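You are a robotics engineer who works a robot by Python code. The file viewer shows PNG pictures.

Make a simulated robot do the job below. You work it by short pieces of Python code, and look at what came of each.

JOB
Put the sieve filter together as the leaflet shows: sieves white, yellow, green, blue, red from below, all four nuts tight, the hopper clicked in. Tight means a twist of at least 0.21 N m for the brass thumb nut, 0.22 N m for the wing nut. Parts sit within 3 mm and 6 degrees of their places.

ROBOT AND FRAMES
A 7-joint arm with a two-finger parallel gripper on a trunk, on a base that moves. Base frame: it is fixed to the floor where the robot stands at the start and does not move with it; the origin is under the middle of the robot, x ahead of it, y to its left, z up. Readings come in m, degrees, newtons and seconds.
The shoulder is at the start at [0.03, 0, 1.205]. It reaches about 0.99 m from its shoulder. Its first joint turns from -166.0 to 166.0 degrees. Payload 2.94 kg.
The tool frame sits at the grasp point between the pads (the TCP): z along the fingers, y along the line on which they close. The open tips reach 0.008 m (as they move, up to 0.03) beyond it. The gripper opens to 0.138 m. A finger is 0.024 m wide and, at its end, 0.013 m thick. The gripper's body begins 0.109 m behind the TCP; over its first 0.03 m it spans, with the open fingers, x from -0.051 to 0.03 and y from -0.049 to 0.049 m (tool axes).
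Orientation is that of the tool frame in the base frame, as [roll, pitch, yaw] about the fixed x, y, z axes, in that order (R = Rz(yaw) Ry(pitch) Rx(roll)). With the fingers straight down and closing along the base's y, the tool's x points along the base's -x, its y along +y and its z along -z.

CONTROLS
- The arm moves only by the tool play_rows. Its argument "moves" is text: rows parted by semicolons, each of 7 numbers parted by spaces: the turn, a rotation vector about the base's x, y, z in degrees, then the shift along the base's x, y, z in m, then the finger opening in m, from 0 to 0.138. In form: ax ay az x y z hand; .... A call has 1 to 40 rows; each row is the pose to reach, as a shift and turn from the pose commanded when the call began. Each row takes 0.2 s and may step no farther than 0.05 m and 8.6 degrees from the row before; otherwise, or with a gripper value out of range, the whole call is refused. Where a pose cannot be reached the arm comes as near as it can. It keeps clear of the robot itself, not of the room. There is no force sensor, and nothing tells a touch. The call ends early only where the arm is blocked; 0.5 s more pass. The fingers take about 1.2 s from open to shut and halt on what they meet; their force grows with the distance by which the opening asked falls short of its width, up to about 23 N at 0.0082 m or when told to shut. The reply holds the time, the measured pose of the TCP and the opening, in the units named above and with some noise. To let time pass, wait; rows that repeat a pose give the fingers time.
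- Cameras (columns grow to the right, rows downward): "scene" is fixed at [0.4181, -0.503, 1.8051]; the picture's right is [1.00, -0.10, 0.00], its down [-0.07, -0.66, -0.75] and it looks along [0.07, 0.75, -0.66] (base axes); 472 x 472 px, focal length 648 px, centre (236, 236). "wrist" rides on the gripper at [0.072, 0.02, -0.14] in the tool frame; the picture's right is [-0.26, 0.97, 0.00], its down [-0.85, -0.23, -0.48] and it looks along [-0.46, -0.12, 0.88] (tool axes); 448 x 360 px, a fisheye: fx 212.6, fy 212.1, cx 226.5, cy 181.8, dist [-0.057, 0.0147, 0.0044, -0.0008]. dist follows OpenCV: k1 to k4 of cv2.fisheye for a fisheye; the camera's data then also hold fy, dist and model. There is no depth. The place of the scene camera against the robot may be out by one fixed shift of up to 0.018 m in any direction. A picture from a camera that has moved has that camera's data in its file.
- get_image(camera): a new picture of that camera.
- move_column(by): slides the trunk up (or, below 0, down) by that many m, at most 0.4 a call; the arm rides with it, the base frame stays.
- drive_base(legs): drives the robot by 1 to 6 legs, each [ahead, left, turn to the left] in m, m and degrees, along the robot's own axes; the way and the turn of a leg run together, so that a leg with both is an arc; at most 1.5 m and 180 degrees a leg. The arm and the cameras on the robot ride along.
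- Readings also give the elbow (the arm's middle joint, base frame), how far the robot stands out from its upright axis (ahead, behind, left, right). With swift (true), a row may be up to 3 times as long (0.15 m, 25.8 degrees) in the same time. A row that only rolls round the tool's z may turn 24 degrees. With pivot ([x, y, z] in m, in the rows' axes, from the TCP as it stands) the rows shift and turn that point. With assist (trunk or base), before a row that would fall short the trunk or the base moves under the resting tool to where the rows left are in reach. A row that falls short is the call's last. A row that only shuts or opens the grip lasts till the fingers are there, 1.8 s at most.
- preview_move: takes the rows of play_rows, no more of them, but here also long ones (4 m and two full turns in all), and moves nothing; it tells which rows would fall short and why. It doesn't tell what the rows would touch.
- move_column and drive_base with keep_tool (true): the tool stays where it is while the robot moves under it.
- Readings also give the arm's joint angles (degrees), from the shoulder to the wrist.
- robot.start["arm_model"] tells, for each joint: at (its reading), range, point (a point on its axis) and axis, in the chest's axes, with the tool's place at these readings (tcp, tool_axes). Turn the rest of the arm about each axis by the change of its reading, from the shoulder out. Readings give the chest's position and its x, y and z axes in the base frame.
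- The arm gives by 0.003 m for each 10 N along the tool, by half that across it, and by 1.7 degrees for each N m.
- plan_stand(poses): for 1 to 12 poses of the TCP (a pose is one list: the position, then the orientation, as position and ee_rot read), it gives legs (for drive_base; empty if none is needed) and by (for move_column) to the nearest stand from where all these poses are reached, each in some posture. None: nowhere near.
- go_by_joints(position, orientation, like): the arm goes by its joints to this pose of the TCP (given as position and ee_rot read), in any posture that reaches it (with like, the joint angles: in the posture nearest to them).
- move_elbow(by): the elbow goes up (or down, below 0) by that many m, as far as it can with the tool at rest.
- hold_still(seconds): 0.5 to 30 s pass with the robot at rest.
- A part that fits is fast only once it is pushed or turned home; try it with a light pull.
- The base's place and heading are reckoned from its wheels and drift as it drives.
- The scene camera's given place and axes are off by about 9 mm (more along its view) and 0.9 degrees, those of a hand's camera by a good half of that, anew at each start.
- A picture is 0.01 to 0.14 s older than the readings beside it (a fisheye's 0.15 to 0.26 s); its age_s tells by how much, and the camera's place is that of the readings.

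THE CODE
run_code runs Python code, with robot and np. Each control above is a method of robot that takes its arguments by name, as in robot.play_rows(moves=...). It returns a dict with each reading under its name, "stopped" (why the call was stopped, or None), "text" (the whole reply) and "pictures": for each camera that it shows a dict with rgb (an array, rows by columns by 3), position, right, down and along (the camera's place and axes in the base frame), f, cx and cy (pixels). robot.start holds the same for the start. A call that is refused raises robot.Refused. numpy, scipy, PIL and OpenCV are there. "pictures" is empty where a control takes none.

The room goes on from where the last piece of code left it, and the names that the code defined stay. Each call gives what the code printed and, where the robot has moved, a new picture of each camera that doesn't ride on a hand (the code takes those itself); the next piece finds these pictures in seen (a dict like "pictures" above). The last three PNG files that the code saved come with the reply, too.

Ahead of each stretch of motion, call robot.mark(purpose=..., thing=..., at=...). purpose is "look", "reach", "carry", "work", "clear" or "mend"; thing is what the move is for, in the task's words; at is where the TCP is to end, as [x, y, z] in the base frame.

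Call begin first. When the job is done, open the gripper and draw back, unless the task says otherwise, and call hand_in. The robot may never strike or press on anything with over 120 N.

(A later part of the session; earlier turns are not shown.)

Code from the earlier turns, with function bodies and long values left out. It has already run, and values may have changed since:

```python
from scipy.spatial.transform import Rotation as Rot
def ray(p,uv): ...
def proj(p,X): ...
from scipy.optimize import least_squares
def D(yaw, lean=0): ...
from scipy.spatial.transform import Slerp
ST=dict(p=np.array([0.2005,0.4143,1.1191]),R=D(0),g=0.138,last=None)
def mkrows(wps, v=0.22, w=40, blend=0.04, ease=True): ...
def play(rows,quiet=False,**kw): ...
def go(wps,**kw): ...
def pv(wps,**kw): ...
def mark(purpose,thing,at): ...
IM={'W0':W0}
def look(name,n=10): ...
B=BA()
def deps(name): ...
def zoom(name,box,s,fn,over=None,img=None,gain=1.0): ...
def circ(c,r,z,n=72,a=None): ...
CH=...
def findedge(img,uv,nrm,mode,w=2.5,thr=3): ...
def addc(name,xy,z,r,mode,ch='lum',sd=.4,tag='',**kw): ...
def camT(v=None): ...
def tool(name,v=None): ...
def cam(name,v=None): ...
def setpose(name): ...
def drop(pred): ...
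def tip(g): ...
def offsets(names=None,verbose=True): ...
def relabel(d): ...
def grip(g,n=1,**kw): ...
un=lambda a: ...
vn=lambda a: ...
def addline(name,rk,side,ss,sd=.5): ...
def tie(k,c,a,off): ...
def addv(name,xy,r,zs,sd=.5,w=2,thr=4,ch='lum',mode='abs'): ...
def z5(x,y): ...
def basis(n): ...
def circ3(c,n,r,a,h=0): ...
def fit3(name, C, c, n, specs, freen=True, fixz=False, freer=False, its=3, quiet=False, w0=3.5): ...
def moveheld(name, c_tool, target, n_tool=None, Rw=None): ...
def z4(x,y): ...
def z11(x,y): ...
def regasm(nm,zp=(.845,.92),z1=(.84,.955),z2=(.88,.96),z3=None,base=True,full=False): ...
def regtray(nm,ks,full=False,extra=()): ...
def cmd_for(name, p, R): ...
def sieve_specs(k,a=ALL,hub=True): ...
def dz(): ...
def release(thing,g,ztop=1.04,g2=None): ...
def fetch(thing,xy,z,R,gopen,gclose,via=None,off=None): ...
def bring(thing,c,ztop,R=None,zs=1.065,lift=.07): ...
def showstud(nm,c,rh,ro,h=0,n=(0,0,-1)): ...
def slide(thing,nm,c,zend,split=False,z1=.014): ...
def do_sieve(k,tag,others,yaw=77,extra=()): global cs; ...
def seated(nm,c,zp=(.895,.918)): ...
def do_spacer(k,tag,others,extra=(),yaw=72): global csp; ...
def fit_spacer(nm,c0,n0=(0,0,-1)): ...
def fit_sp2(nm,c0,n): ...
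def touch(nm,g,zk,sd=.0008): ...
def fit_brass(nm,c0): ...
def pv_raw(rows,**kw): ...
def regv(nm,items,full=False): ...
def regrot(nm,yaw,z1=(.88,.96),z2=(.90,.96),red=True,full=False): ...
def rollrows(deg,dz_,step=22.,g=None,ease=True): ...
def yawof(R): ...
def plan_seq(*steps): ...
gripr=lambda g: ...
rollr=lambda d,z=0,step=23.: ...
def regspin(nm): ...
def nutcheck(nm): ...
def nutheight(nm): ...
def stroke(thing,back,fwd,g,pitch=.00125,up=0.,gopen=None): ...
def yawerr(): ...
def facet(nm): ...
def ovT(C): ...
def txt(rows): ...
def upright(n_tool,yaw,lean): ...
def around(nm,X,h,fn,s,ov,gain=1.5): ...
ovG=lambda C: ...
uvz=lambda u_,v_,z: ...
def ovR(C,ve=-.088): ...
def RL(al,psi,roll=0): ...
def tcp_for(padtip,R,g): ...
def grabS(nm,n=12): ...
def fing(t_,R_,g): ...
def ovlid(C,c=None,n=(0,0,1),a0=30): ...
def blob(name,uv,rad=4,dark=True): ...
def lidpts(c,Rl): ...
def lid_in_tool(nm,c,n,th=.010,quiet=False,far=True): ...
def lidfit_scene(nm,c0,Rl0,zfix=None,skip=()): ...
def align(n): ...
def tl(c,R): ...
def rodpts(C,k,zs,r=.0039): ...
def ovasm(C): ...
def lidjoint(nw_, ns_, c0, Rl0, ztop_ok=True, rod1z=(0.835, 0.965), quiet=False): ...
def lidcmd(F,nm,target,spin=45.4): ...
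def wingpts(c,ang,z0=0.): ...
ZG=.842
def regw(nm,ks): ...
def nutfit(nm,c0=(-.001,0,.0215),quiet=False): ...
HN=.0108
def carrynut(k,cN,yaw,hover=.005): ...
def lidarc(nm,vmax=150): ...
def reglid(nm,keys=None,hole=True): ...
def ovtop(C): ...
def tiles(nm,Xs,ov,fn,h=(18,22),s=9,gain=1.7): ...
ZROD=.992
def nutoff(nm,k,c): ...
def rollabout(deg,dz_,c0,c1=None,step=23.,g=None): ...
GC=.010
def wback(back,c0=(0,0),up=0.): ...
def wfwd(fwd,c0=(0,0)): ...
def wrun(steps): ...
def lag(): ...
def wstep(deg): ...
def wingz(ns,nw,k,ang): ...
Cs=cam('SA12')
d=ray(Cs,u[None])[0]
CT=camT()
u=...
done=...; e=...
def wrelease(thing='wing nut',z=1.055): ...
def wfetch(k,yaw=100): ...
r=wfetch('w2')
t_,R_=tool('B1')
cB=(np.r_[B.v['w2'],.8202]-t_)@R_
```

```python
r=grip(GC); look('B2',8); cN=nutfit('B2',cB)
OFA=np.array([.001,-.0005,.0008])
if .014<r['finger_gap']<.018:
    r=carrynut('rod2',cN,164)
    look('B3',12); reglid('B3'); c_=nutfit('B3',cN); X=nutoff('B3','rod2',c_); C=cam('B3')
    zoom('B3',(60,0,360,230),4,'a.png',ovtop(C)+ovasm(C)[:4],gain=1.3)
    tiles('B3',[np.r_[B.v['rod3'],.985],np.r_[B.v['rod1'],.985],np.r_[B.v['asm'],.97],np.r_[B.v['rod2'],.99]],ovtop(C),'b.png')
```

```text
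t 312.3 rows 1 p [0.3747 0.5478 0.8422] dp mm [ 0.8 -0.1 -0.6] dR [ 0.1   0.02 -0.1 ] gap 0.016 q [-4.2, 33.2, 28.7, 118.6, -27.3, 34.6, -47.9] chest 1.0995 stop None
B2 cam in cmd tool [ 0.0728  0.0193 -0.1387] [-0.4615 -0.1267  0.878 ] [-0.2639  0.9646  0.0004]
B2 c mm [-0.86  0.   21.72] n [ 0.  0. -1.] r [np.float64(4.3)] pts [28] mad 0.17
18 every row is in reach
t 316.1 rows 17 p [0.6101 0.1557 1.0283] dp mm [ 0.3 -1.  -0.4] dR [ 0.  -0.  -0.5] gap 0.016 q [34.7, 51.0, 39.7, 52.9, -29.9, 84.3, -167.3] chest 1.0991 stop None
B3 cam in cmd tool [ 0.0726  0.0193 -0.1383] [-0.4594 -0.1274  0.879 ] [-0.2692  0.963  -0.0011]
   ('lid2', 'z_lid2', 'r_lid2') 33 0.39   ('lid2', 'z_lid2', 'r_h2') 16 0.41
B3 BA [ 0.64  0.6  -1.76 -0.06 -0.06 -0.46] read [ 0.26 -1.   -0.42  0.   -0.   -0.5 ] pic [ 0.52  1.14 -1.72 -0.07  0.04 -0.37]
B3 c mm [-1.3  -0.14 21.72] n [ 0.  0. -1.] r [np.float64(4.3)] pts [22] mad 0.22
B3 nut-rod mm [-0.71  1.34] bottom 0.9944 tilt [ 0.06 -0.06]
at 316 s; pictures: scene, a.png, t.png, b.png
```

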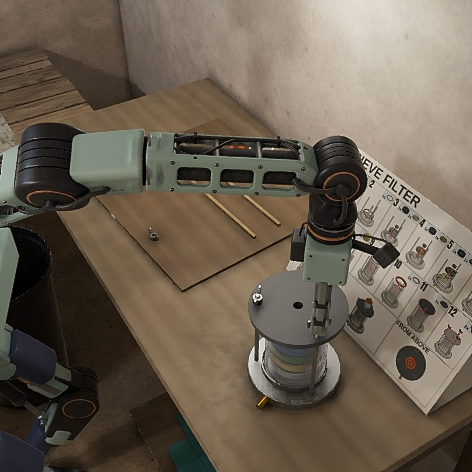

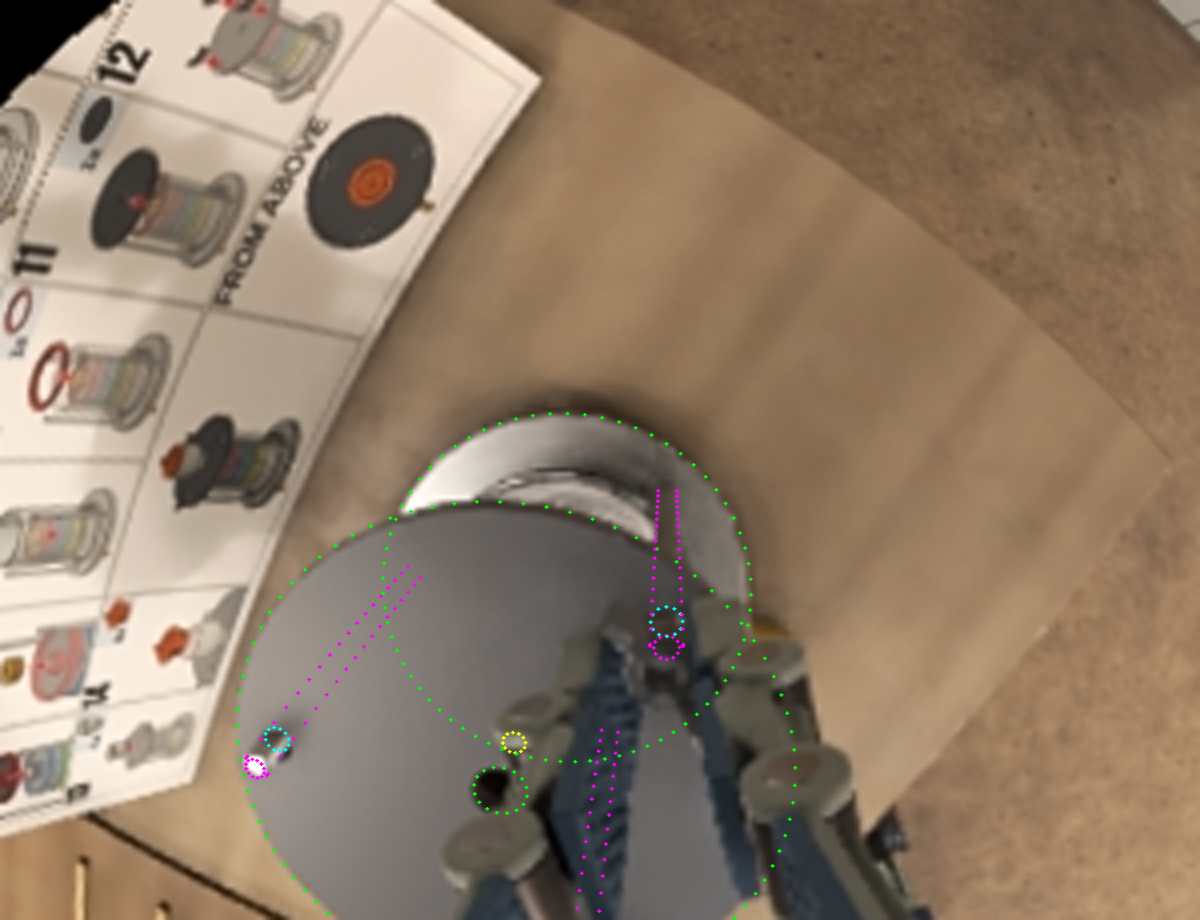

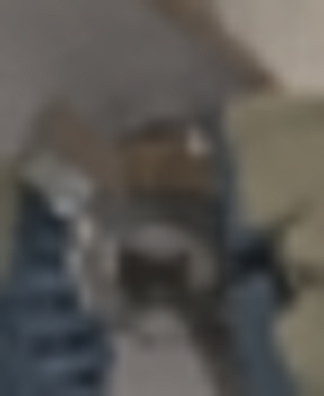

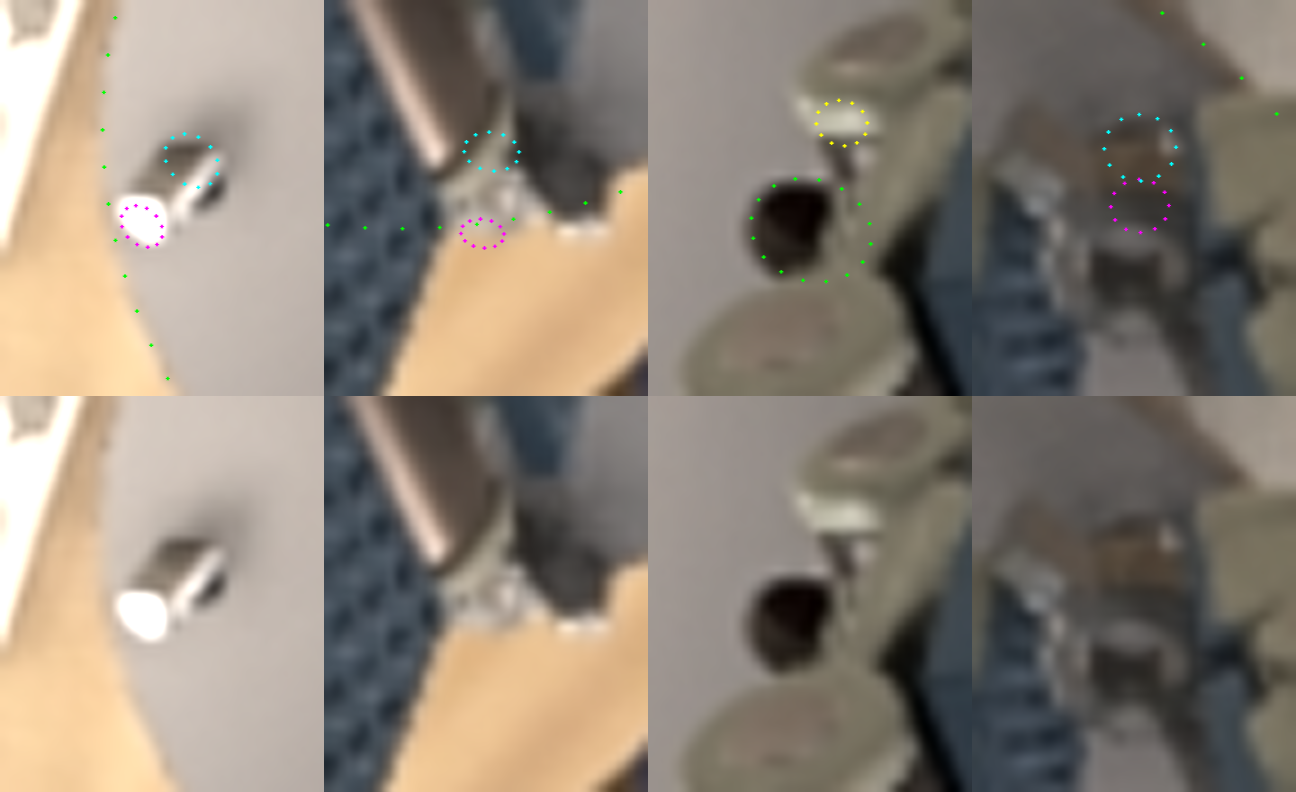

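```python
def lid_edges(ns,c,n,a):
    Cs=cam(ns); uv=proj(Cs,circ3(c,n,.0826,a)); t=proj(Cs,circ3(c,n,.0826,a+.1))-uv; t/=np.linalg.norm(t,axis=1,keepdims=True); nr=np.c_[-t[:,1],t[:,0]]
    q,ok,d=findedge(IM[ns]['avg']@np.array(CH['lum'],float),uv,nr,'abs',1.8,3); return d,ok,nr,uv
LID0=np.r_[.5913,.2229,.9756]
def liddiff(ns,ref='SL11',zk=(('rod1',-.0002),),a=None):
    Cs=cam(ns); a=np.arange(0,360,4.) if a is None else a; n0=np.array([0,0,1.])
    d0,ok0,nr,uv=lid_edges(ref,LID0,n0,a); d1,ok1,_,_=lid_edges(ns,LID0,n0,a); ok=ok0&ok1
    h0=blob(ref,proj(Cs,LID0)[0],7); h1=blob(ns,proj(Cs,LID0)[0],7); P0_=circ3(LID0,n0,.0826,a)
    def mv(x,P): return LID0+x[:3]+Rot.from_rotvec([x[3],x[4],0]).apply(P-LID0)
    def f(x):
        o=[((((proj(Cs,mv(x,P0_))-uv)*nr).sum(1)-(d1-d0))/.15)[ok],((proj(Cs,mv(x,LID0[None]))-proj(Cs,LID0))[0]-(h1-h0))/.1,x[:2]/.0006,x[3:]/.03]
        for k,dz_ in zk: o.append([(mv(x,np.r_[B.v[k],LID0[2]][None])[0,2]-LID0[2]-dz_)/.0002])
        return np.concatenate(o)
    s=least_squares(f,np.zeros(5),loss='cauchy',x_scale=[1e-3]*3+[.01]*2); x=s.x; n=Rot.from_rotvec([x[3],x[4],0]).apply(n0)
    print(ns,'shift',(x[:3]*1e3).round(2),'n',n.round(4),'dz at rods',[round((mv(x,np.r_[B.v[k],LID0[2]][None])[0,2]-LID0[2])*1e3,2) for k in('rod1','rod2','rod3')],'mad',np.median(np.abs(s.fun)).round(2))
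    return LID0+x[:3],n
liddiff('SA12',zk=(('rod1',0),)); cLid,nLid=liddiff('SA14')
def regtop(nm,cLid,nLid,rod,tops=(),rz=(.825,.90),base=True):
    setpose(nm); deps(nm); drop(lambda t:getattr(t[0],'key',(None,))[0]==nm)
    CT=camT(); g=IM[nm]['gap']; F_=proj(CT,np.array([[x,s*y,z] for s in(1,-1) for x in(-.013,0,.013) for y in(0,g/2,g/2+.012,g/2+.024) for z in np.linspace(-.11,.03,30)]+[[x,0,.015] for x in np.linspace(-.02,.02,9)]))
    free=lambda uv:(np.linalg.norm(uv[:,None]-F_[None],axis=2).min(1)>6)&(uv[:,1]<250)&(uv[:,1]>4)
    def hidden(C,P):
        s=(cLid[2]-C['position'][2])/(P[:,2]-C['position'][2]); Q=C['position']+(P-C['position'])*s[:,None]; return np.linalg.norm(Q[:,:2]-cLid[:2],axis=1)<.0845
    for it in range(3):
        C=cam(nm); a=np.arange(0,360,5.); key=(nm,'lidT','','','')
        P=circ3(cLid,nLid,.0826,a); uv=proj(C,P); m=free(uv); t=proj(C,circ3(cLid,nLid,.0826,a+.1))-uv; t/=np.linalg.norm(t,axis=1,keepdims=True); nr=np.c_[-t[:,1],t[:,0]]
        m&=((C['position']-P)[:,:2]*(P-cLid)[:,:2]).sum(1)<.01*.0826
        q,ok,_=findedge(IM[nm]['avg']@np.array(CH['lum'],float),uv,nr,'abs',3 if it==0 else 1.6,3); m&=ok
        drop(lambda t:getattr(t[0],'key',None)==key)
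        f=lambda v,P=P[m],q=q[m],nr=nr[m]:((proj(cam(nm,v),P)-q)*nr).sum(1)/.7
        f.key=key; f.sd=.7; B.terms.append((f,deps(nm)))
        if base:
            P=circ(B.v['asm'],.0845,.8174,a=a); m=free(proj(C,P))&~hidden(C,P)
            if m.sum()>4: addc(nm,'asm','z_base','r_base','abs','lum',sd=.7,a=a[m],w=2.5 if it==0 else 1.6)
            zs=np.arange(.825,.95,.008); P=np.c_[np.tile(B.v[rod],(len(zs),1)),zs]; m=~hidden(C,P)&free(proj(C,P))
            if m.sum()>2: addv(nm,rod,'r_rod',zs[m],sd=.4,w=2.5 if it==0 else 1.6)
        for k in tops:
            key=(nm,k,'top','',''); drop(lambda t:getattr(t[0],'key',None)==key); X=np.r_[B.v[k],ZROD]; u=blob(nm,proj(C,X)[0],4,dark=False)
            f=lambda v,X=X,u=u:(proj(cam(nm,v),X)[0]-u)/.25
            f.key=key; f.sd=.25; B.terms.append((f,deps(nm)))
        B.solve(['n_'+nm])
    for f,d in B.terms:
        if hasattr(f,'key') and f.key[0]==nm: r=f(B.v)*f.sd; print('  ',f.key[1:3],len(r),'%.2f'%np.median(np.abs(r)),end='')
    print(); offsets([nm])
regtop('B3',cLid,nLid,'rod2',tops=['rod3']); X=nutoff('B3','rod2',cN)
def ovtop(C): return [(proj(C,circ3(cLid,nLid,r_,np.linspace(0,360,n_,endpoint=False))),(0,255,0)) for r_,n_ in((.0826,90),(.0078,16))]+[(proj(C,circ(B.v[k],r_,z_,n=12)),col) for k in('rod1','rod2','rod3') for r_,z_,col in((.003,ZROD,(255,0,255)),(.004,cLid[2]-(B.v[k]-cLid[:2])@nLid[:2],(0,255,255)))]
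C=cam('B3'); CT=camT()
tiles('B3',[np.r_[B.v['rod3'],.985],np.r_[B.v['rod2'],.86],np.r_[B.v['rod2'],.99]],ovtop(C)+ovasm(C)[1:2]+[(proj(CT,circ3(cN,[0,0,-1.],r_,np.arange(0,360,20))),(255,255,0)) for r_ in(.0043,.0082)],'b.png',s=11,gain=2)
```

```text
SA12 shift [-0.11  0.05 -0.05] n [ 0.001  -0.0002  1.    ] dz at rods [np.float64(0.02), np.float64(-0.08), np.float64(-0.09)] mad 0.25
SA14 shift [-0.61 -0.38  1.96] n [-0.0317  0.0058  0.9995] dz at rods [np.float64(-0.24), np.float64(2.94), np.float64(3.23)] mad 0.98
   ('lidT', '') 20 0.25   ('asm', 'z_base') 27 0.28   ('rod2', 'r_rod') 10 0.27   ('rod3', 'top') 2 0.36
B3 BA [ 0.85  0.08  0.   -0.07 -0.11 -0.42] read [ 0.26 -1.   -0.42  0.   -0.   -0.5 ] pic [ 0.52  1.14 -1.72 -0.07  0.04 -0.37]
B3 nut-rod mm [-0.11  0.56] bottom 0.9962 tilt [ 0.11 -0.07]
at 316 s; pictures: t.png, b.png
```

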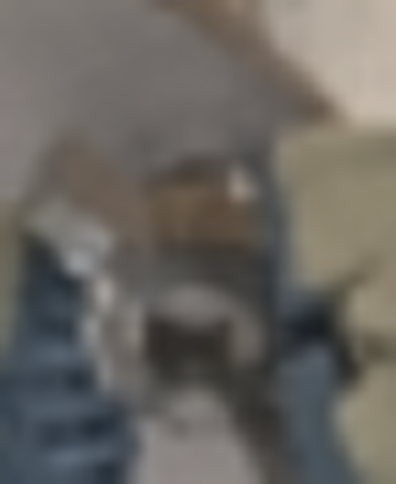

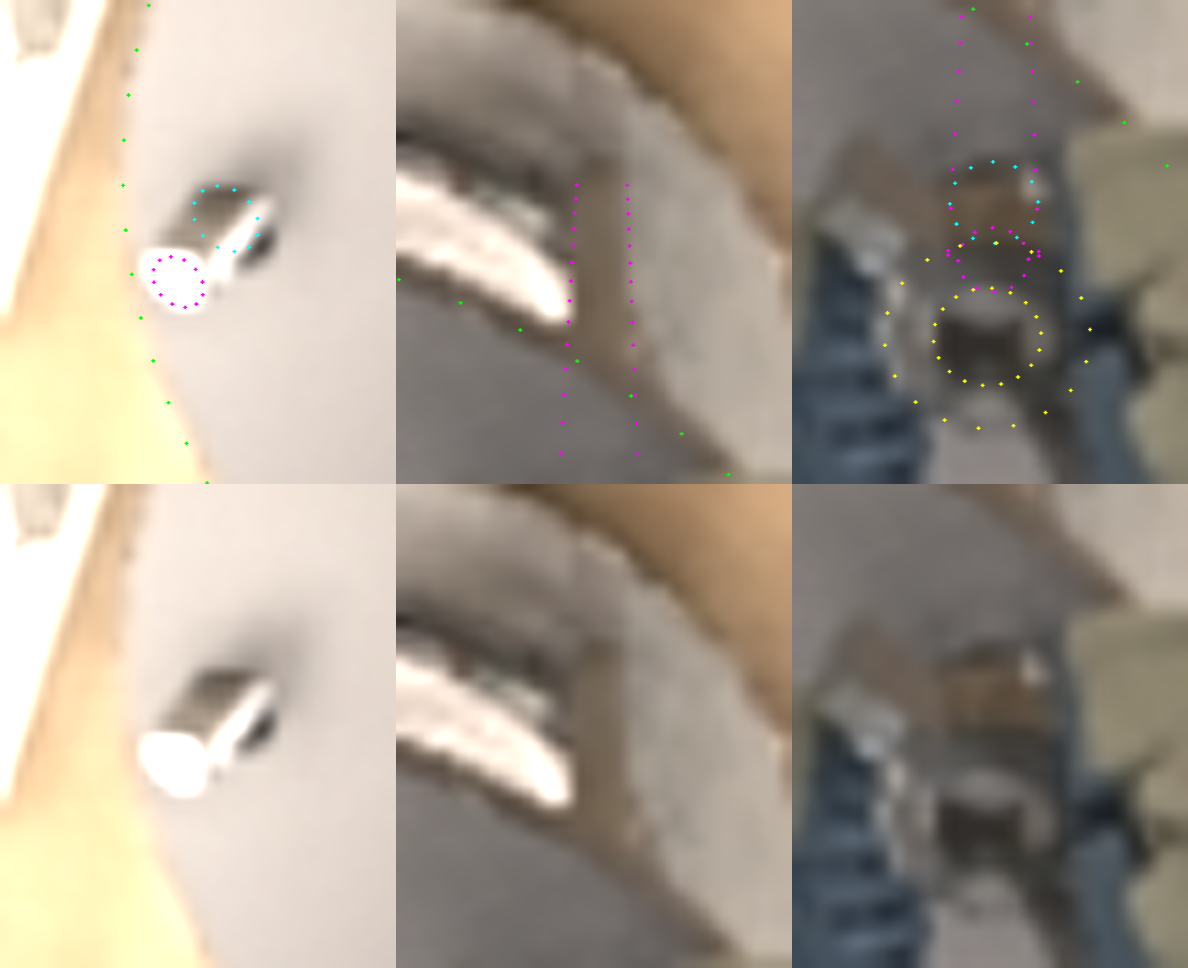

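```python
cN=np.array([-.001,0,.0217])
G,Rg=moveheld('B3',cN,np.r_[B.v['rod2'],.9935+HN],n_tool=[0,0,-1.]); Rg=ST['R']; print((G-ST['p'])*1e3)
mark('carry','wing nut',G+[0,0,-.0135]); r=go([(G,Rg,None,.014),(G+[0,0,-.006],Rg,None,.014)],blend=0)
look('B4',10); regtop('B4',cLid,nLid,'rod2',tops=['rod3']); c_=nutfit('B4',cN); X=nutoff('B4','rod2',cN)
tiles('B4',[np.r_[B.v['rod2'],.995]],ovtop(cam('B4'))+[(proj(CT,circ3(cN,[0,0,-1.],r_,np.arange(0,360,20))),(255,255,0)) for r_ in(.0043,.0082)],'a.png',s=11,gain=2)
```

```text
[ 0.2882 -0.6304 -2.7274]
t 317.2 rows 5 p [0.6094 0.1563 1.0205] dp mm [-0.7  0.2  0.5] dR [ 0.06  0.19 -0.5 ] gap 0.016 q [34.7, 51.5, 39.5, 53.5, -30.1, 83.6, -167.1] chest 1.0991 stop None
B4 cam in cmd tool [ 0.0722  0.0208 -0.1405] [-0.4614 -0.1292  0.8777] [-0.2697  0.9629  0.    ]
   ('lidT', '') 20 0.18   ('asm', 'z_base') 26 0.31   ('rod2', 'r_rod') 22 0.26   ('rod3', 'top') 2 0.06
B4 BA [ 0.89  0.05  0.95  0.02  0.01 -0.57] read [-0.73  0.23  0.5   0.06  0.19 -0.5 ] pic [-0.49  0.24  0.71  0.07  0.14 -0.4 ]
B4 c mm [-1.02  0.06 21.7 ] n [ 0.  0. -1.] r [np.float64(4.3)] pts [26] mad 0.15
B4 nut-rod mm [ 0.04 -0.02] bottom 0.9884 tilt [-0.01  0.02]
at 317 s; pictures: scene, t.png, a.png
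```

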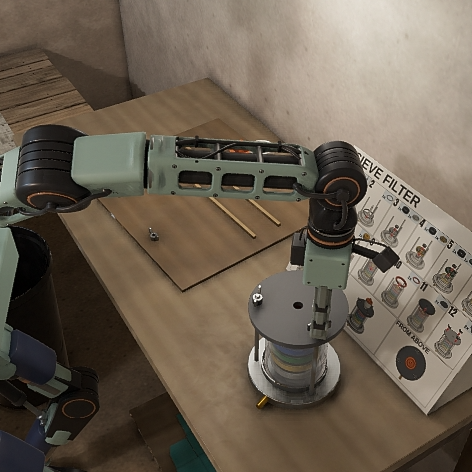

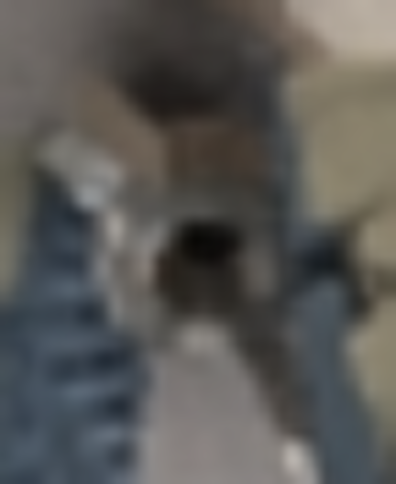

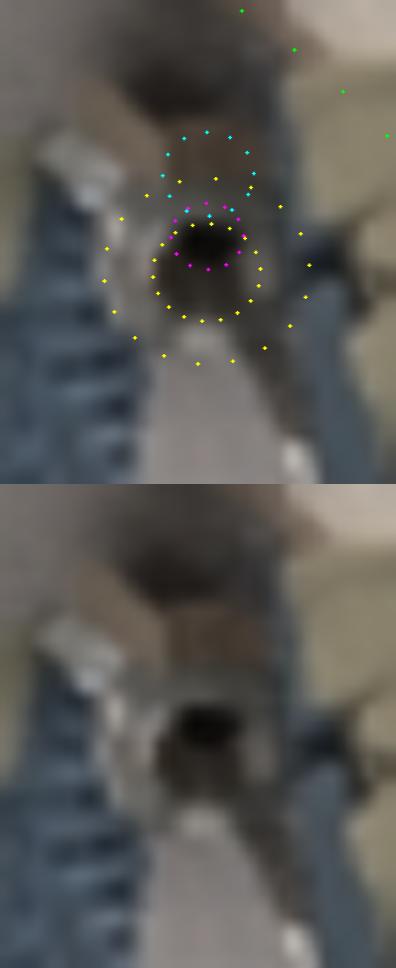

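```python
G=ST['p']+[0,0,-.0078]; mark('carry','wing nut',G); r=go([(G,None,None,.016)])
look('B5',10); regtop('B5',cLid,nLid,'rod2',tops=['rod3']); c_=nutfit('B5',cN); X=nutoff('B5','rod2',cN); print(r['chest axes'][0],r["joints allow a turn about the tool's z of"])
tiles('B5',[np.r_[B.v['rod2'],.995]],ovtop(cam('B5')),'a.png',s=9,gain=2)
print(pv_raw(rollabout(358,.0008,cN)))
```

```text
t 318.1 rows 4 p [0.6088 0.1571 1.0137] dp mm [-1.3  1.   1.5] dR [-0.12 -0.07 -0.5 ] gap 0.016 q [35.1, 51.4, 39.4, 54.9, -30.1, 82.3, -166.8] chest 1.0986 stop None
B5 cam in cmd tool [ 0.0715  0.0199 -0.142 ] [-0.4567 -0.1266  0.8806] [-0.2706  0.9627 -0.0018]
   ('lidT', '') 21 0.35   ('asm', 'z_base') 27 0.32   ('rod2', 'r_rod') 16 0.17   ('rod3', 'top') 2 0.09
B5 BA [ 0.47  0.83  2.21 -0.22 -0.13 -0.54] read [-1.33  1.03  1.5  -0.12 -0.07 -0.5 ] pic [-0.28  0.64  1.76 -0.2  -0.1  -0.45]
B5 c mm [-0.84  0.37 21.7 ] n [ 0.  0. -1.] r [np.float64(4.3)] pts [28] mad 0.44
B5 nut-rod mm [-0.32  0.66] bottom 0.9819 tilt [ 0.13 -0.22]
[1.0, 0.0026, 0.0006] [360.0, -10.0]
every row is in reach
at 318 s; pictures: scene, t.png, a.png
```

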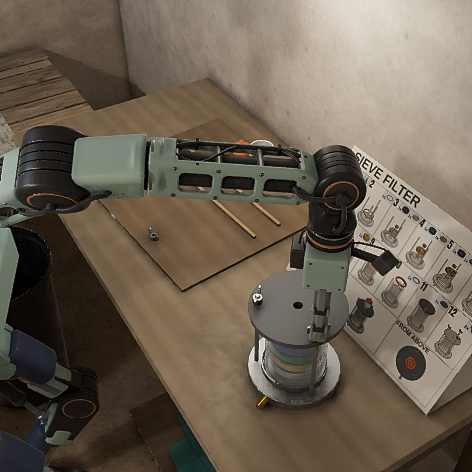

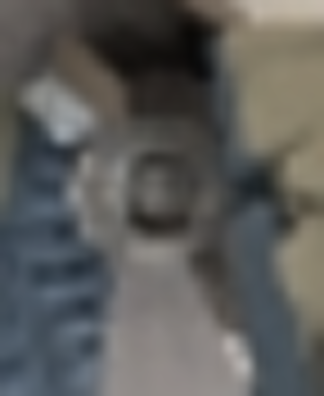

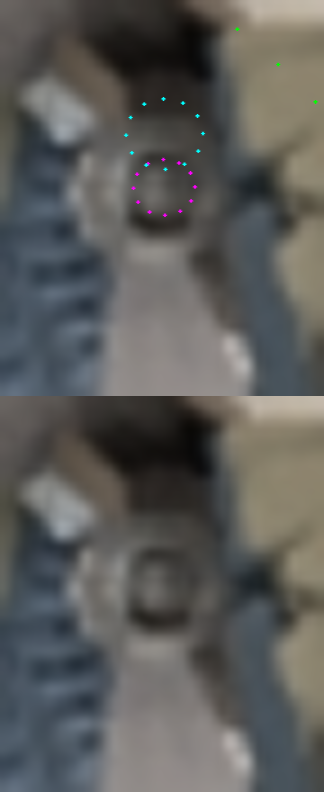

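```python
r=wrun([lambda:rollabout(358,.0008,cN)]); e=lag(); grabS('SB6',8); liddiff('SB6')
if e<.1 and abs(r['finger_gap']-.016)<.0007:
    r=wrun(wback(358,cN[:2],up=.0012)+wfwd(358)); e=lag(); grabS('SB7',8); liddiff('SB7')
    if e<0 and abs(r['finger_gap']-.016)<.0007:
        r=wrun(wback(358,up=.0012)+wfwd(358)); grabS('SB8',8); liddiff('SB8')
look('B8',8); zoom('B8',(170,110,280,230),7,'a.png',gain=1.5); grabS('SB8'); zoom('SB8',(235,255,355,360),8,'b.png',gain=1.3)
```

```text
t 321.9 rows 17 p [0.6093 0.1559 1.0109] dp mm [-0.8 -0.2 -0.5] dR [ 0.22 -0.36 -0.2 ] gap 0.016 q [4.9, 49.1, -28.0, 55.0, 21.3, 80.2, 166.4] chest 1.0986 stop None
   yaw 166.0 yawerr [-0.2   0.05] gap 0.016 chest tilt 0.0005
SB6 shift [-0.59 -0.99  2.54] n [-0.0386  0.013   0.9992] dz at rods [np.float64(-0.24), np.float64(4.13), np.float64(3.79)] mad 1.08
t 330.9 rows 36 p [0.6099 0.1559 1.0107] dp mm [ 0.7 -0.4 -0.7] dR [ 0.24 -0.27 -0.3 ] gap 0.016 q [4.9, 48.9, -27.5, 55.3, 20.9, 80.0, 166.7] chest 1.0983 stop None
   yaw 166.0 yawerr [-0.3  -0.23] gap 0.016 chest tilt 0.0
SB7 shift [-0.36 -0.4   1.69] n [-0.0289  0.0027  0.9996] dz at rods [np.float64(-0.27), np.float64(2.41), np.float64(2.97)] mad 0.85
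t 340.6 rows 36 p [0.6099 0.1558 1.0108] dp mm [ 0.7 -0.5 -0.5] dR [ 0.29 -0.49 -0.1 ] gap 0.016 q [5.2, 48.8, -27.1, 55.5, 20.7, 79.7, 166.5] chest 1.0986 stop None
   yaw 166.0 yawerr [-0.1   0.14] gap 0.016 chest tilt 0.0005
SB8 shift [-0.52 -0.54  0.65] n [-0.0121  0.0045  0.9999] dz at rods [np.float64(-0.23), np.float64(1.18), np.float64(1.03)] mad 0.69
B8 cam in cmd tool [ 0.0719  0.0206 -0.1396] [-0.4576 -0.1288  0.8799] [-0.2605  0.9654  0.0059]
at 341 s; pictures: scene, a.png, b.png
```

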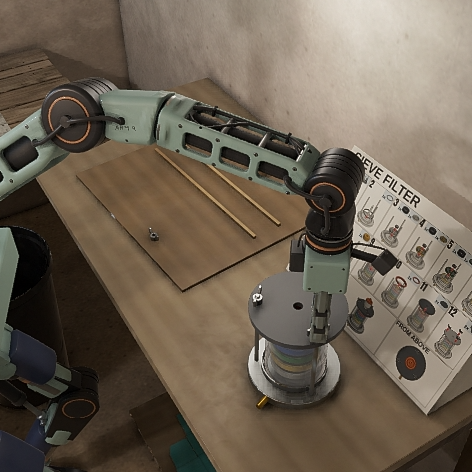

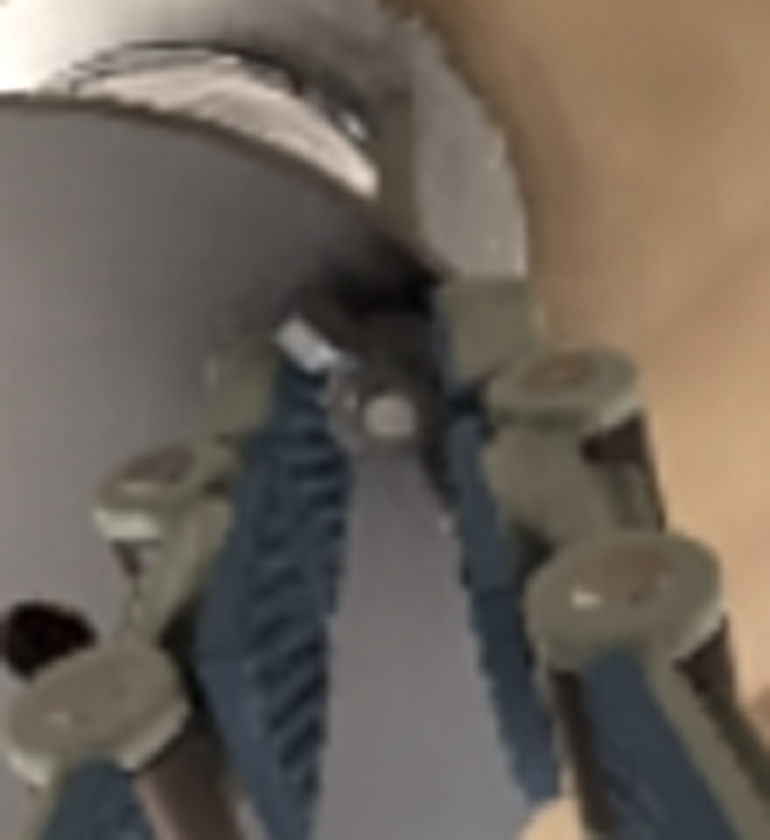

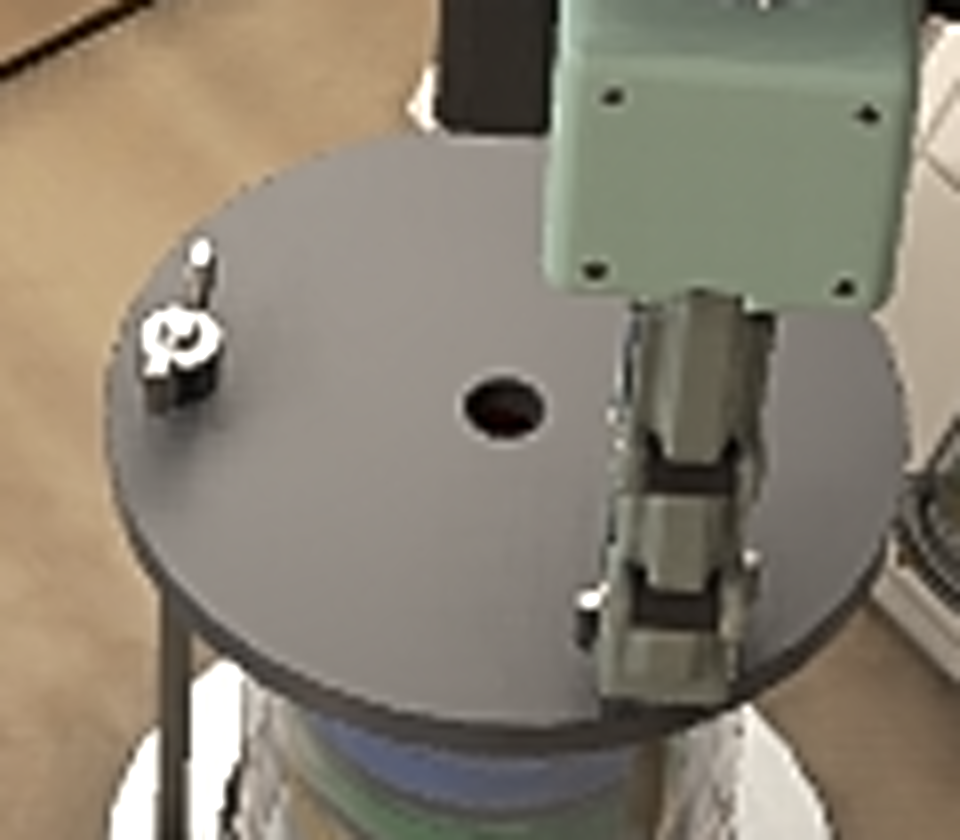

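```python
r=wrun(wback(358,up=.0012)+wfwd(289)); done=289; e=lag()
if e<.1 and abs(r['finger_gap']-.016)<.0005:
    e,r=wstep(69); done+=69
print(done); grabS('SB9'); liddiff('SB9')
look('B9',8); zoom('B9',(170,110,280,230),7,'a.png',gain=1.5); zoom('SB9',(235,255,355,360),8,'b.png',gain=1.3)
```

```text
t 349.0 rows 33 p [0.61   0.1559 1.0108] dp mm [ 0.8 -0.4 -0.7] dR [0.14 0.02 0.3 ] gap 0.0166 q [11.6, 47.1, -12.9, 55.2, 9.7, 78.6, 102.6] chest 1.0985 stop None
   yaw -125.0 yawerr [0.3  0.32] gap 0.0166 chest tilt 0.0
289
SB9 shift [-0.49 -0.07 -0.14] n [-0.002  -0.0023  1.    ] dz at rods [np.float64(-0.24), np.float64(-0.26), np.float64(0.07)] mad 0.82
B9 cam in cmd tool [ 0.0733  0.0193 -0.1397] [-0.4575 -0.125   0.8804] [-0.2579  0.9661  0.0031]
at 352 s; pictures: scene, a.png, b.png
```

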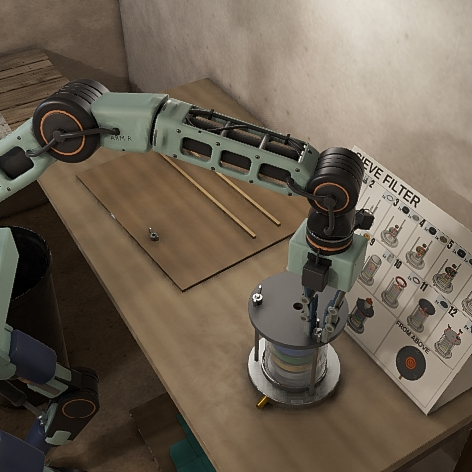

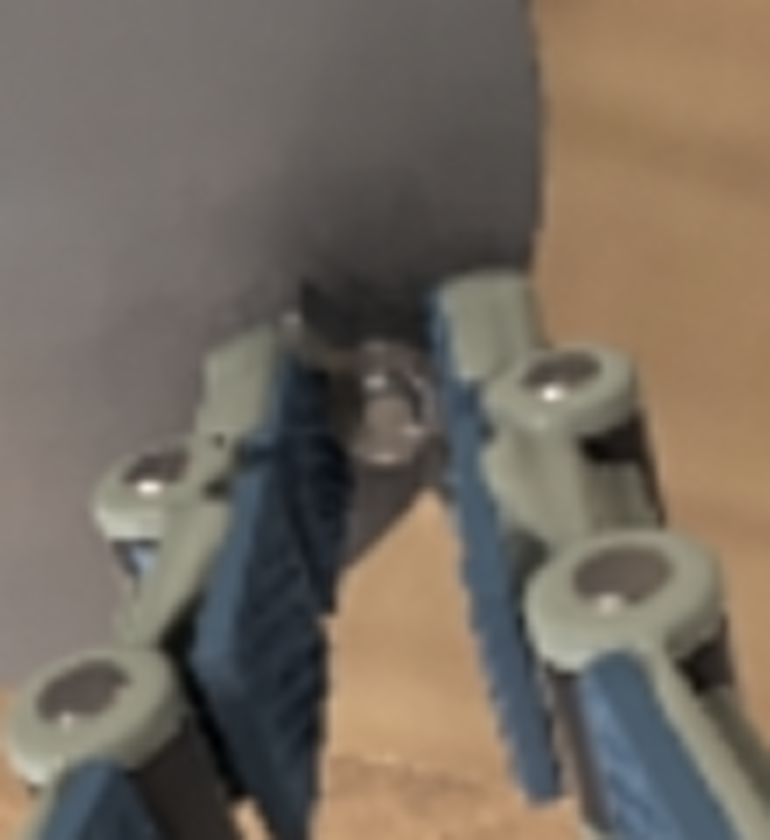

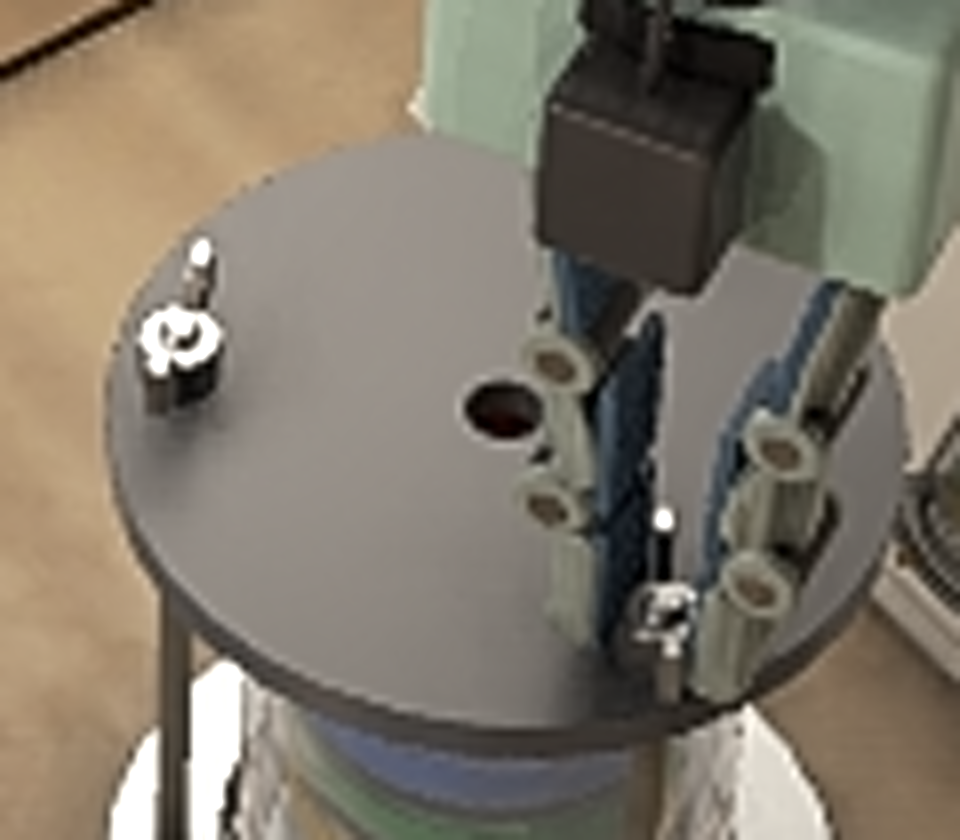

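```python
e,r=wstep(12)
print([yawerr() for i in range(3)])
grabS('SB10'); zoom('SB10',(235,255,355,360),8,'b.png',gain=1.3); look('B10',8); zoom('B10',(170,110,280,230),7,'a.png',gain=1.5)
```

```text
(np.float64(-137.0), [0.5, 0.34], 0.0166, 113.5, np.float64(-0.7))
[array([0.5, 0.3]), array([0.5 , 0.28]), array([0.5 , 0.27])]
B10 cam in cmd tool [ 0.0732  0.0198 -0.1401] [-0.4595 -0.1307  0.8785] [-0.2627  0.9648  0.0062]
at 357 s; pictures: scene, b.png, a.png
```

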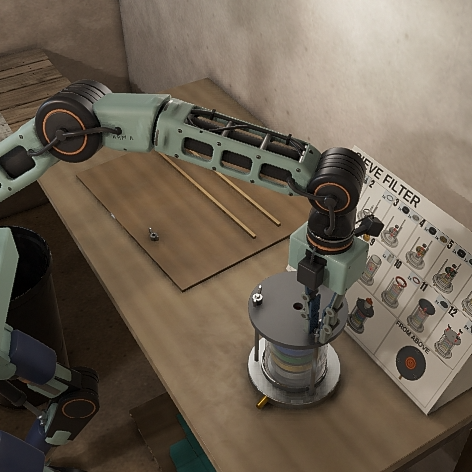

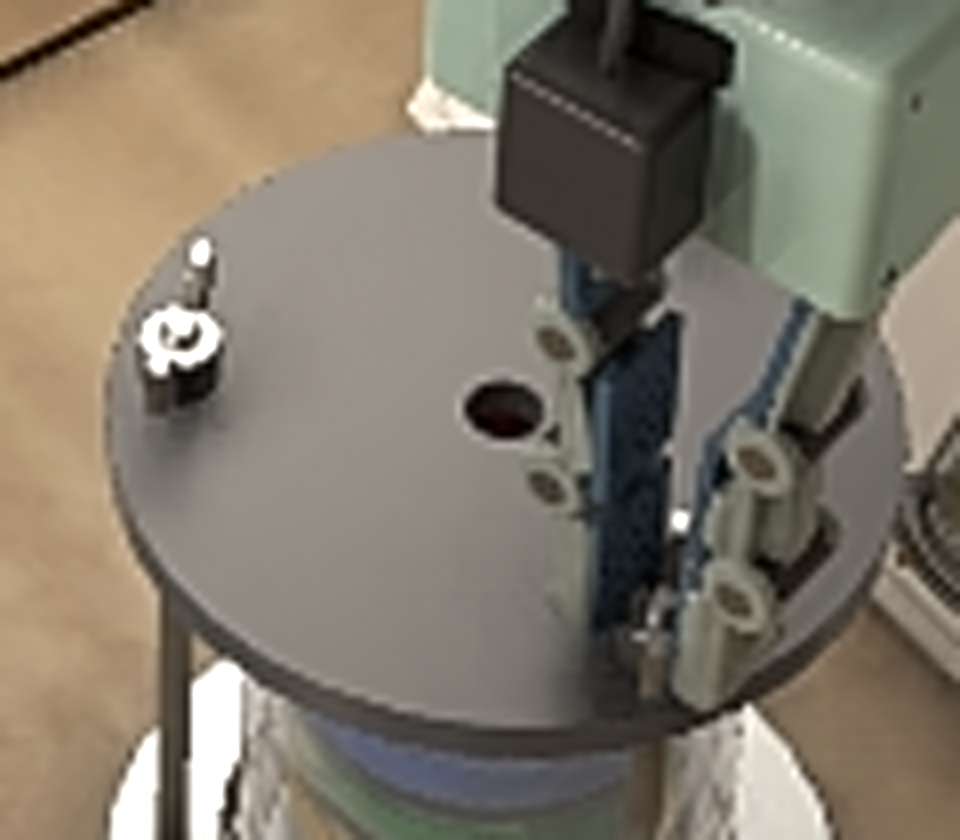

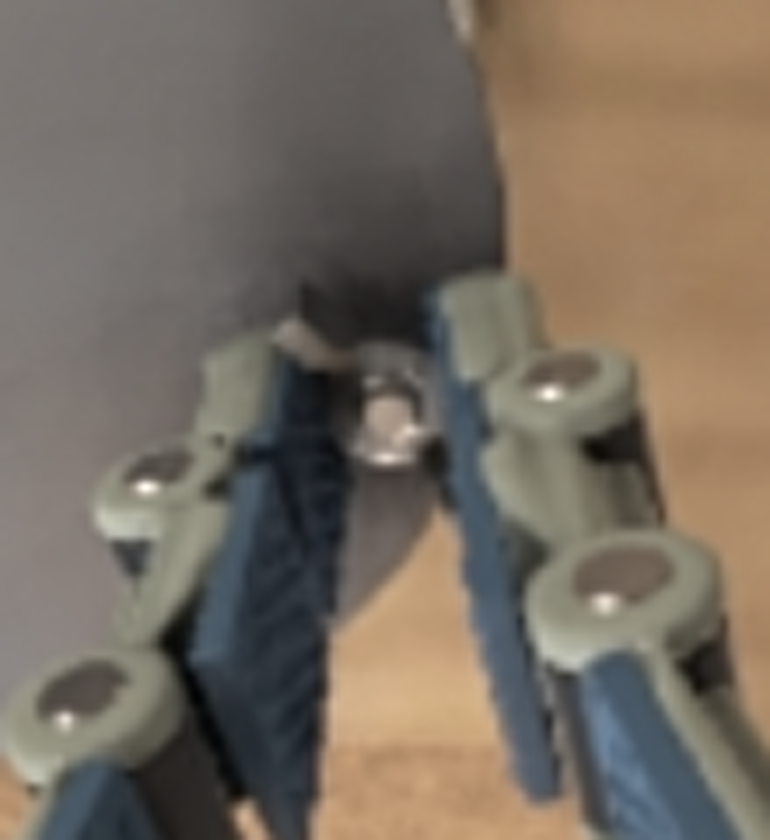

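```python
top=np.r_[ST['p'][:2],1.055]; mark('clear','wing nut',top)
r=play(plan_seq(gripr(.04),lambda:mkrows([(ST['p']+[0,0,.015],None,None,.1),(top,None,None,.2)],blend=0))); print('free',yawerr(),yawof(ST['R']))
grabS('SB11'); zoom('SB11',(235,255,355,360),8,'b.png',gain=1.3); cLid,nLid=liddiff('SB11')
print(pv([(np.r_[B.v['w1'],.95],D(-80),None)]), r['joint angles'])
```

```text
t 358.1 rows 3 p [0.6093 0.1563 1.0559] dp mm [ 0.1 -0.   0.9] dR [ 0.15  0.28 -0.2 ] gap 0.0396 q [11.0, 46.8, -15.5, 48.9, 11.4, 85.7, 114.6] chest 1.0988 stop None
free [-0.2  -0.07] -137.00000000000003
SB11 shift [-0.47 -0.12 -0.11] n [-0.0021 -0.0015  1.    ] dz at rods [np.float64(-0.22), np.float64(-0.16), np.float64(0.07)] mad 0.79
14 every row is in reach
True [11.0, 46.8, -15.5, 48.9, 11.4, 85.7, 114.6]
at 359 s; pictures: scene, b.png
```

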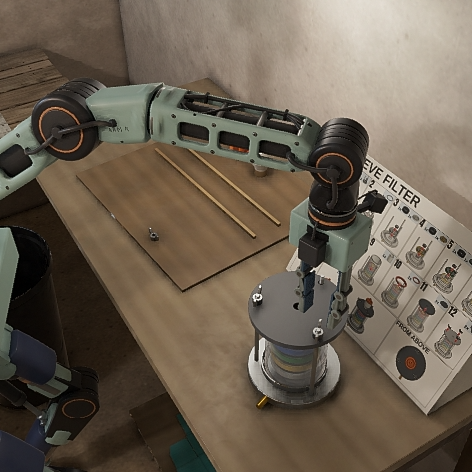

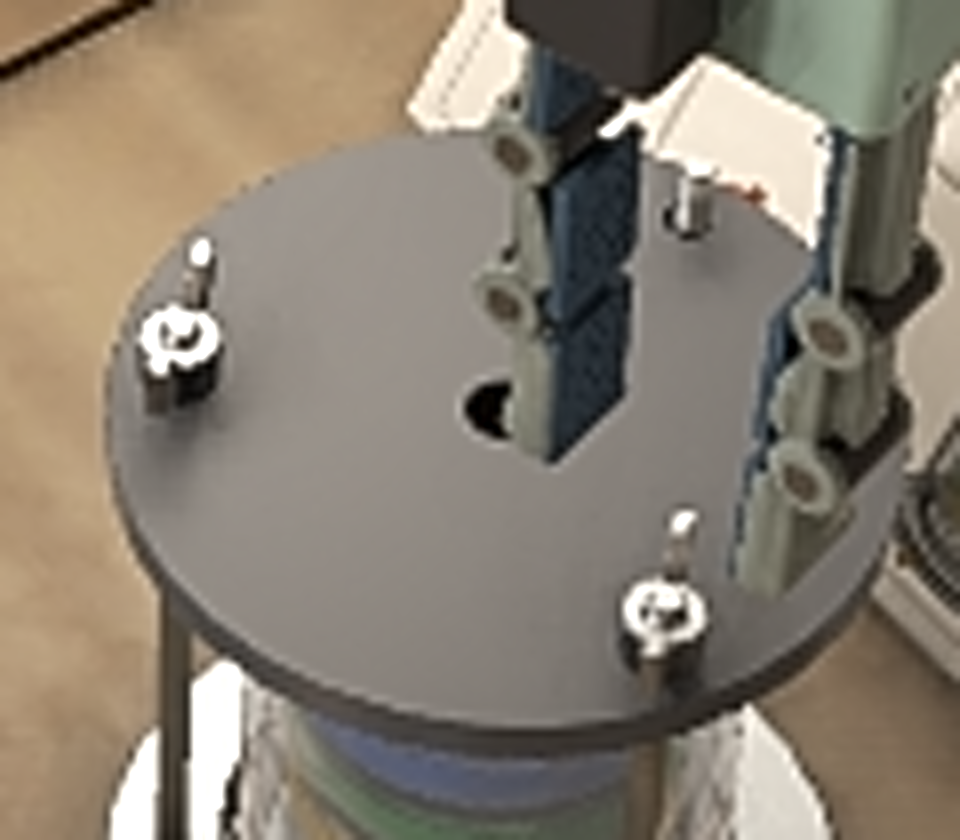

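```python
def ypath(pts,y0,y1,gs,vs,n=8):
    # straight legs through pts with the heading running evenly from y0 to y1 (may exceed 180 degrees)
    return [(p_,D(y0+(y1-y0)*f_),g_,v_) for (p_,f_),g_,v_ in zip(pts,gs,vs)]
G=np.r_[B.v['w1'],ZG+.0008]-[.0008,.0005,0]; a=ST['p']; d=G-a; y0=yawof(ST['R'])
pts=[(a+d*[.3,.3,0],.3),(np.r_[(a+d*.62)[:2],1.02],.62),(np.r_[(a+d*.93)[:2],.94],.92),(G+[0,0,.045],1),(G+[0,0,.012],1),(G,1)]
wp=ypath(pts,y0,100,[None,None,.036,.036,.036,.036],[.24,.24,.24,.2,.13,.05]); bl=[.06,.06,.04,.015,0]
if pv(wp,blend=bl,w=42):
    mark('reach','wing nut',G); r=go(wp,blend=bl,w=42)
    look('C1',10); regw('C1',['w1']); t_,R_=tool('C1'); cB=(np.r_[B.v['w1'],.8202]-t_)@R_; print('nut in tool',(cB*1e3).round(1))
    zoom('C1',(170,90,280,210),8,'a.png',gain=1.3)
```

```text
32 every row is in reach
t 365.4 rows 32 p [0.3422 0.6038 0.8429] dp mm [ 0.9 -0.5  0.1] dR [ 0.  -0.  -0.3] gap 0.0363 q [-12.8, 33.5, 29.2, 117.9, -27.8, 35.3, -38.6] chest 1.0989 stop None
C1 cam in cmd tool [ 0.0713  0.0202 -0.1394] [-0.4579 -0.1266  0.8799] [-0.2657  0.9641  0.0006]
   ('w1', 'z_wing') 20 0.24
C1 BA [ 0.74  1.02  0.36 -0.03 -0.01 -0.23] read [ 0.87 -0.49  0.1   0.   -0.   -0.3 ] pic [ 0.09  0.94 -0.75 -0.11 -0.01 -0.16]
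nut in tool [ 0.5  0.  23. ]
at 365 s; pictures: scene, a.png
```

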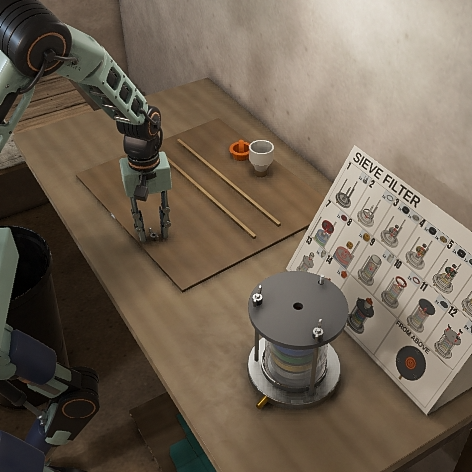

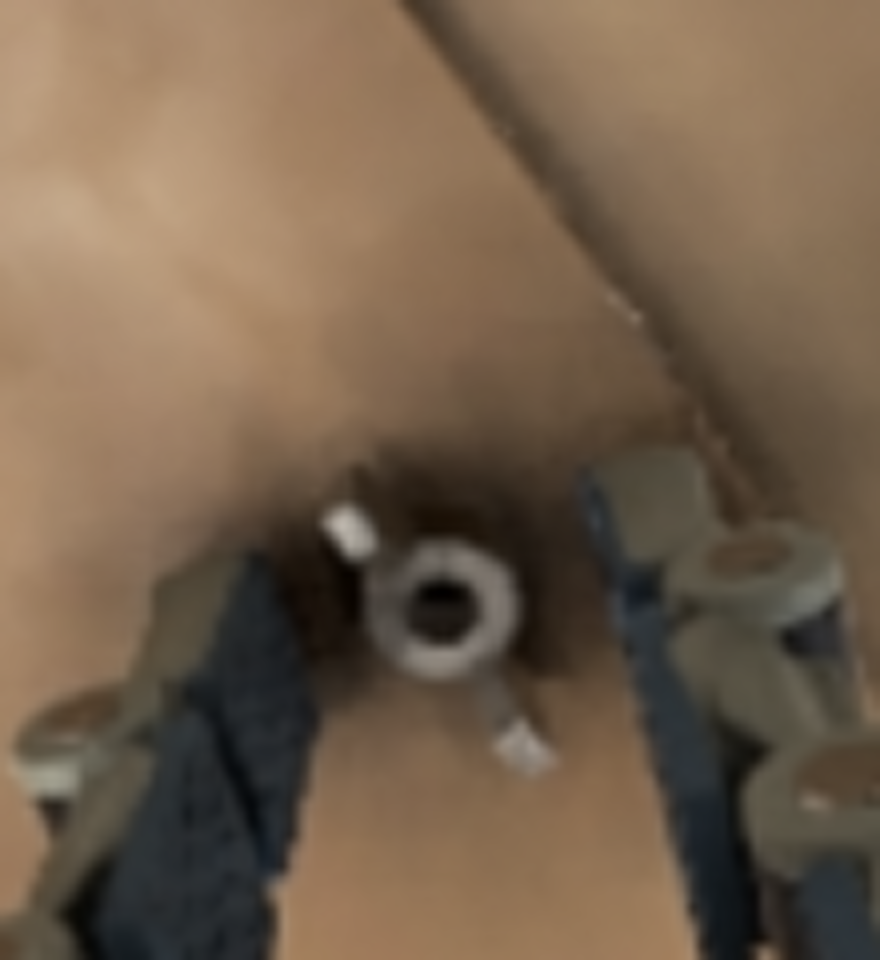

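```python
r=grip(GC); look('C2',8); cN=nutfit('C2',np.array([.0005,0,.0225]))
OFA=np.array([.0008,0,.0005])
if .014<r['finger_gap']<.018:
    r=carrynut('rod3',cN,173)
    look('C3',12); regtop('C3',cLid,nLid,'rod3'); c_=nutfit('C3',cN); X=nutoff('C3','rod3',cN); C=cam('C3')
    zoom('C3',(110,20,410,250),4,'a.png',ovtop(C)+ovasm(C)[:4],gain=1.3)
    tiles('C3',[np.r_[B.v['rod2'],.985],np.r_[B.v['rod3'],.86],np.r_[B.v['rod3'],.99]],ovtop(C)+ovasm(C)[2:3]+[(proj(CT,circ3(cN,[0,0,-1.],r_,np.arange(0,360,20))),(255,255,0)) for r_ in(.0043,.0082)],'b.png',s=11,gain=1.8)
```

```text
t 366.5 rows 1 p [0.3423 0.6036 0.8429] dp mm [ 1.  -0.7  0.1] dR [ 0.  -0.  -0.3] gap 0.0159 q [-12.8, 33.5, 29.2, 117.9, -27.8, 35.3, -38.6] chest 1.0989 stop None
C2 cam in cmd tool [ 0.0715  0.0202 -0.1393] [-0.4578 -0.1268  0.8799] [-0.2657  0.9641  0.0008]
C2 c mm [-0.04 -0.41 22.5 ] n [ 0.  0. -1.] r [np.float64(4.3)] pts [25] mad 0.11
17 every row is in reach
t 370.1 rows 16 p [0.6405 0.2702 1.0294] dp mm [ 1.1 -1.2 -0.4] dR [ 0.12  0.19 -0.2 ] gap 0.0159 q [23.5, 52.8, 40.8, 49.7, -31.2, 86.3, -166.3] chest 1.0989 stop None
C3 cam in cmd tool [ 0.0739  0.0211 -0.1405] [-0.462  -0.128   0.8775] [-0.2644  0.9644  0.0015]
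   ('lidT', '') 28 0.12   ('asm', 'z_base') 28 0.25   ('rod3', 'r_rod') 10 0.33
C3 BA [ 1.45 -0.87  0.53  0.1   0.06 -0.13] read [ 1.08 -1.19 -0.4   0.12  0.19 -0.2 ] pic [ 0.99 -0.58  0.74  0.13  0.14 -0.09]
C3 c mm [-0.41 -0.29 22.5 ] n [ 0.  0. -1.] r [np.float64(4.3)] pts [20] mad 0.35
C3 nut-rod mm [ 0.63 -0.83] bottom 0.997 tilt [-0.06  0.1 ]
at 370 s; pictures: scene, a.png, t.png, b.png
```

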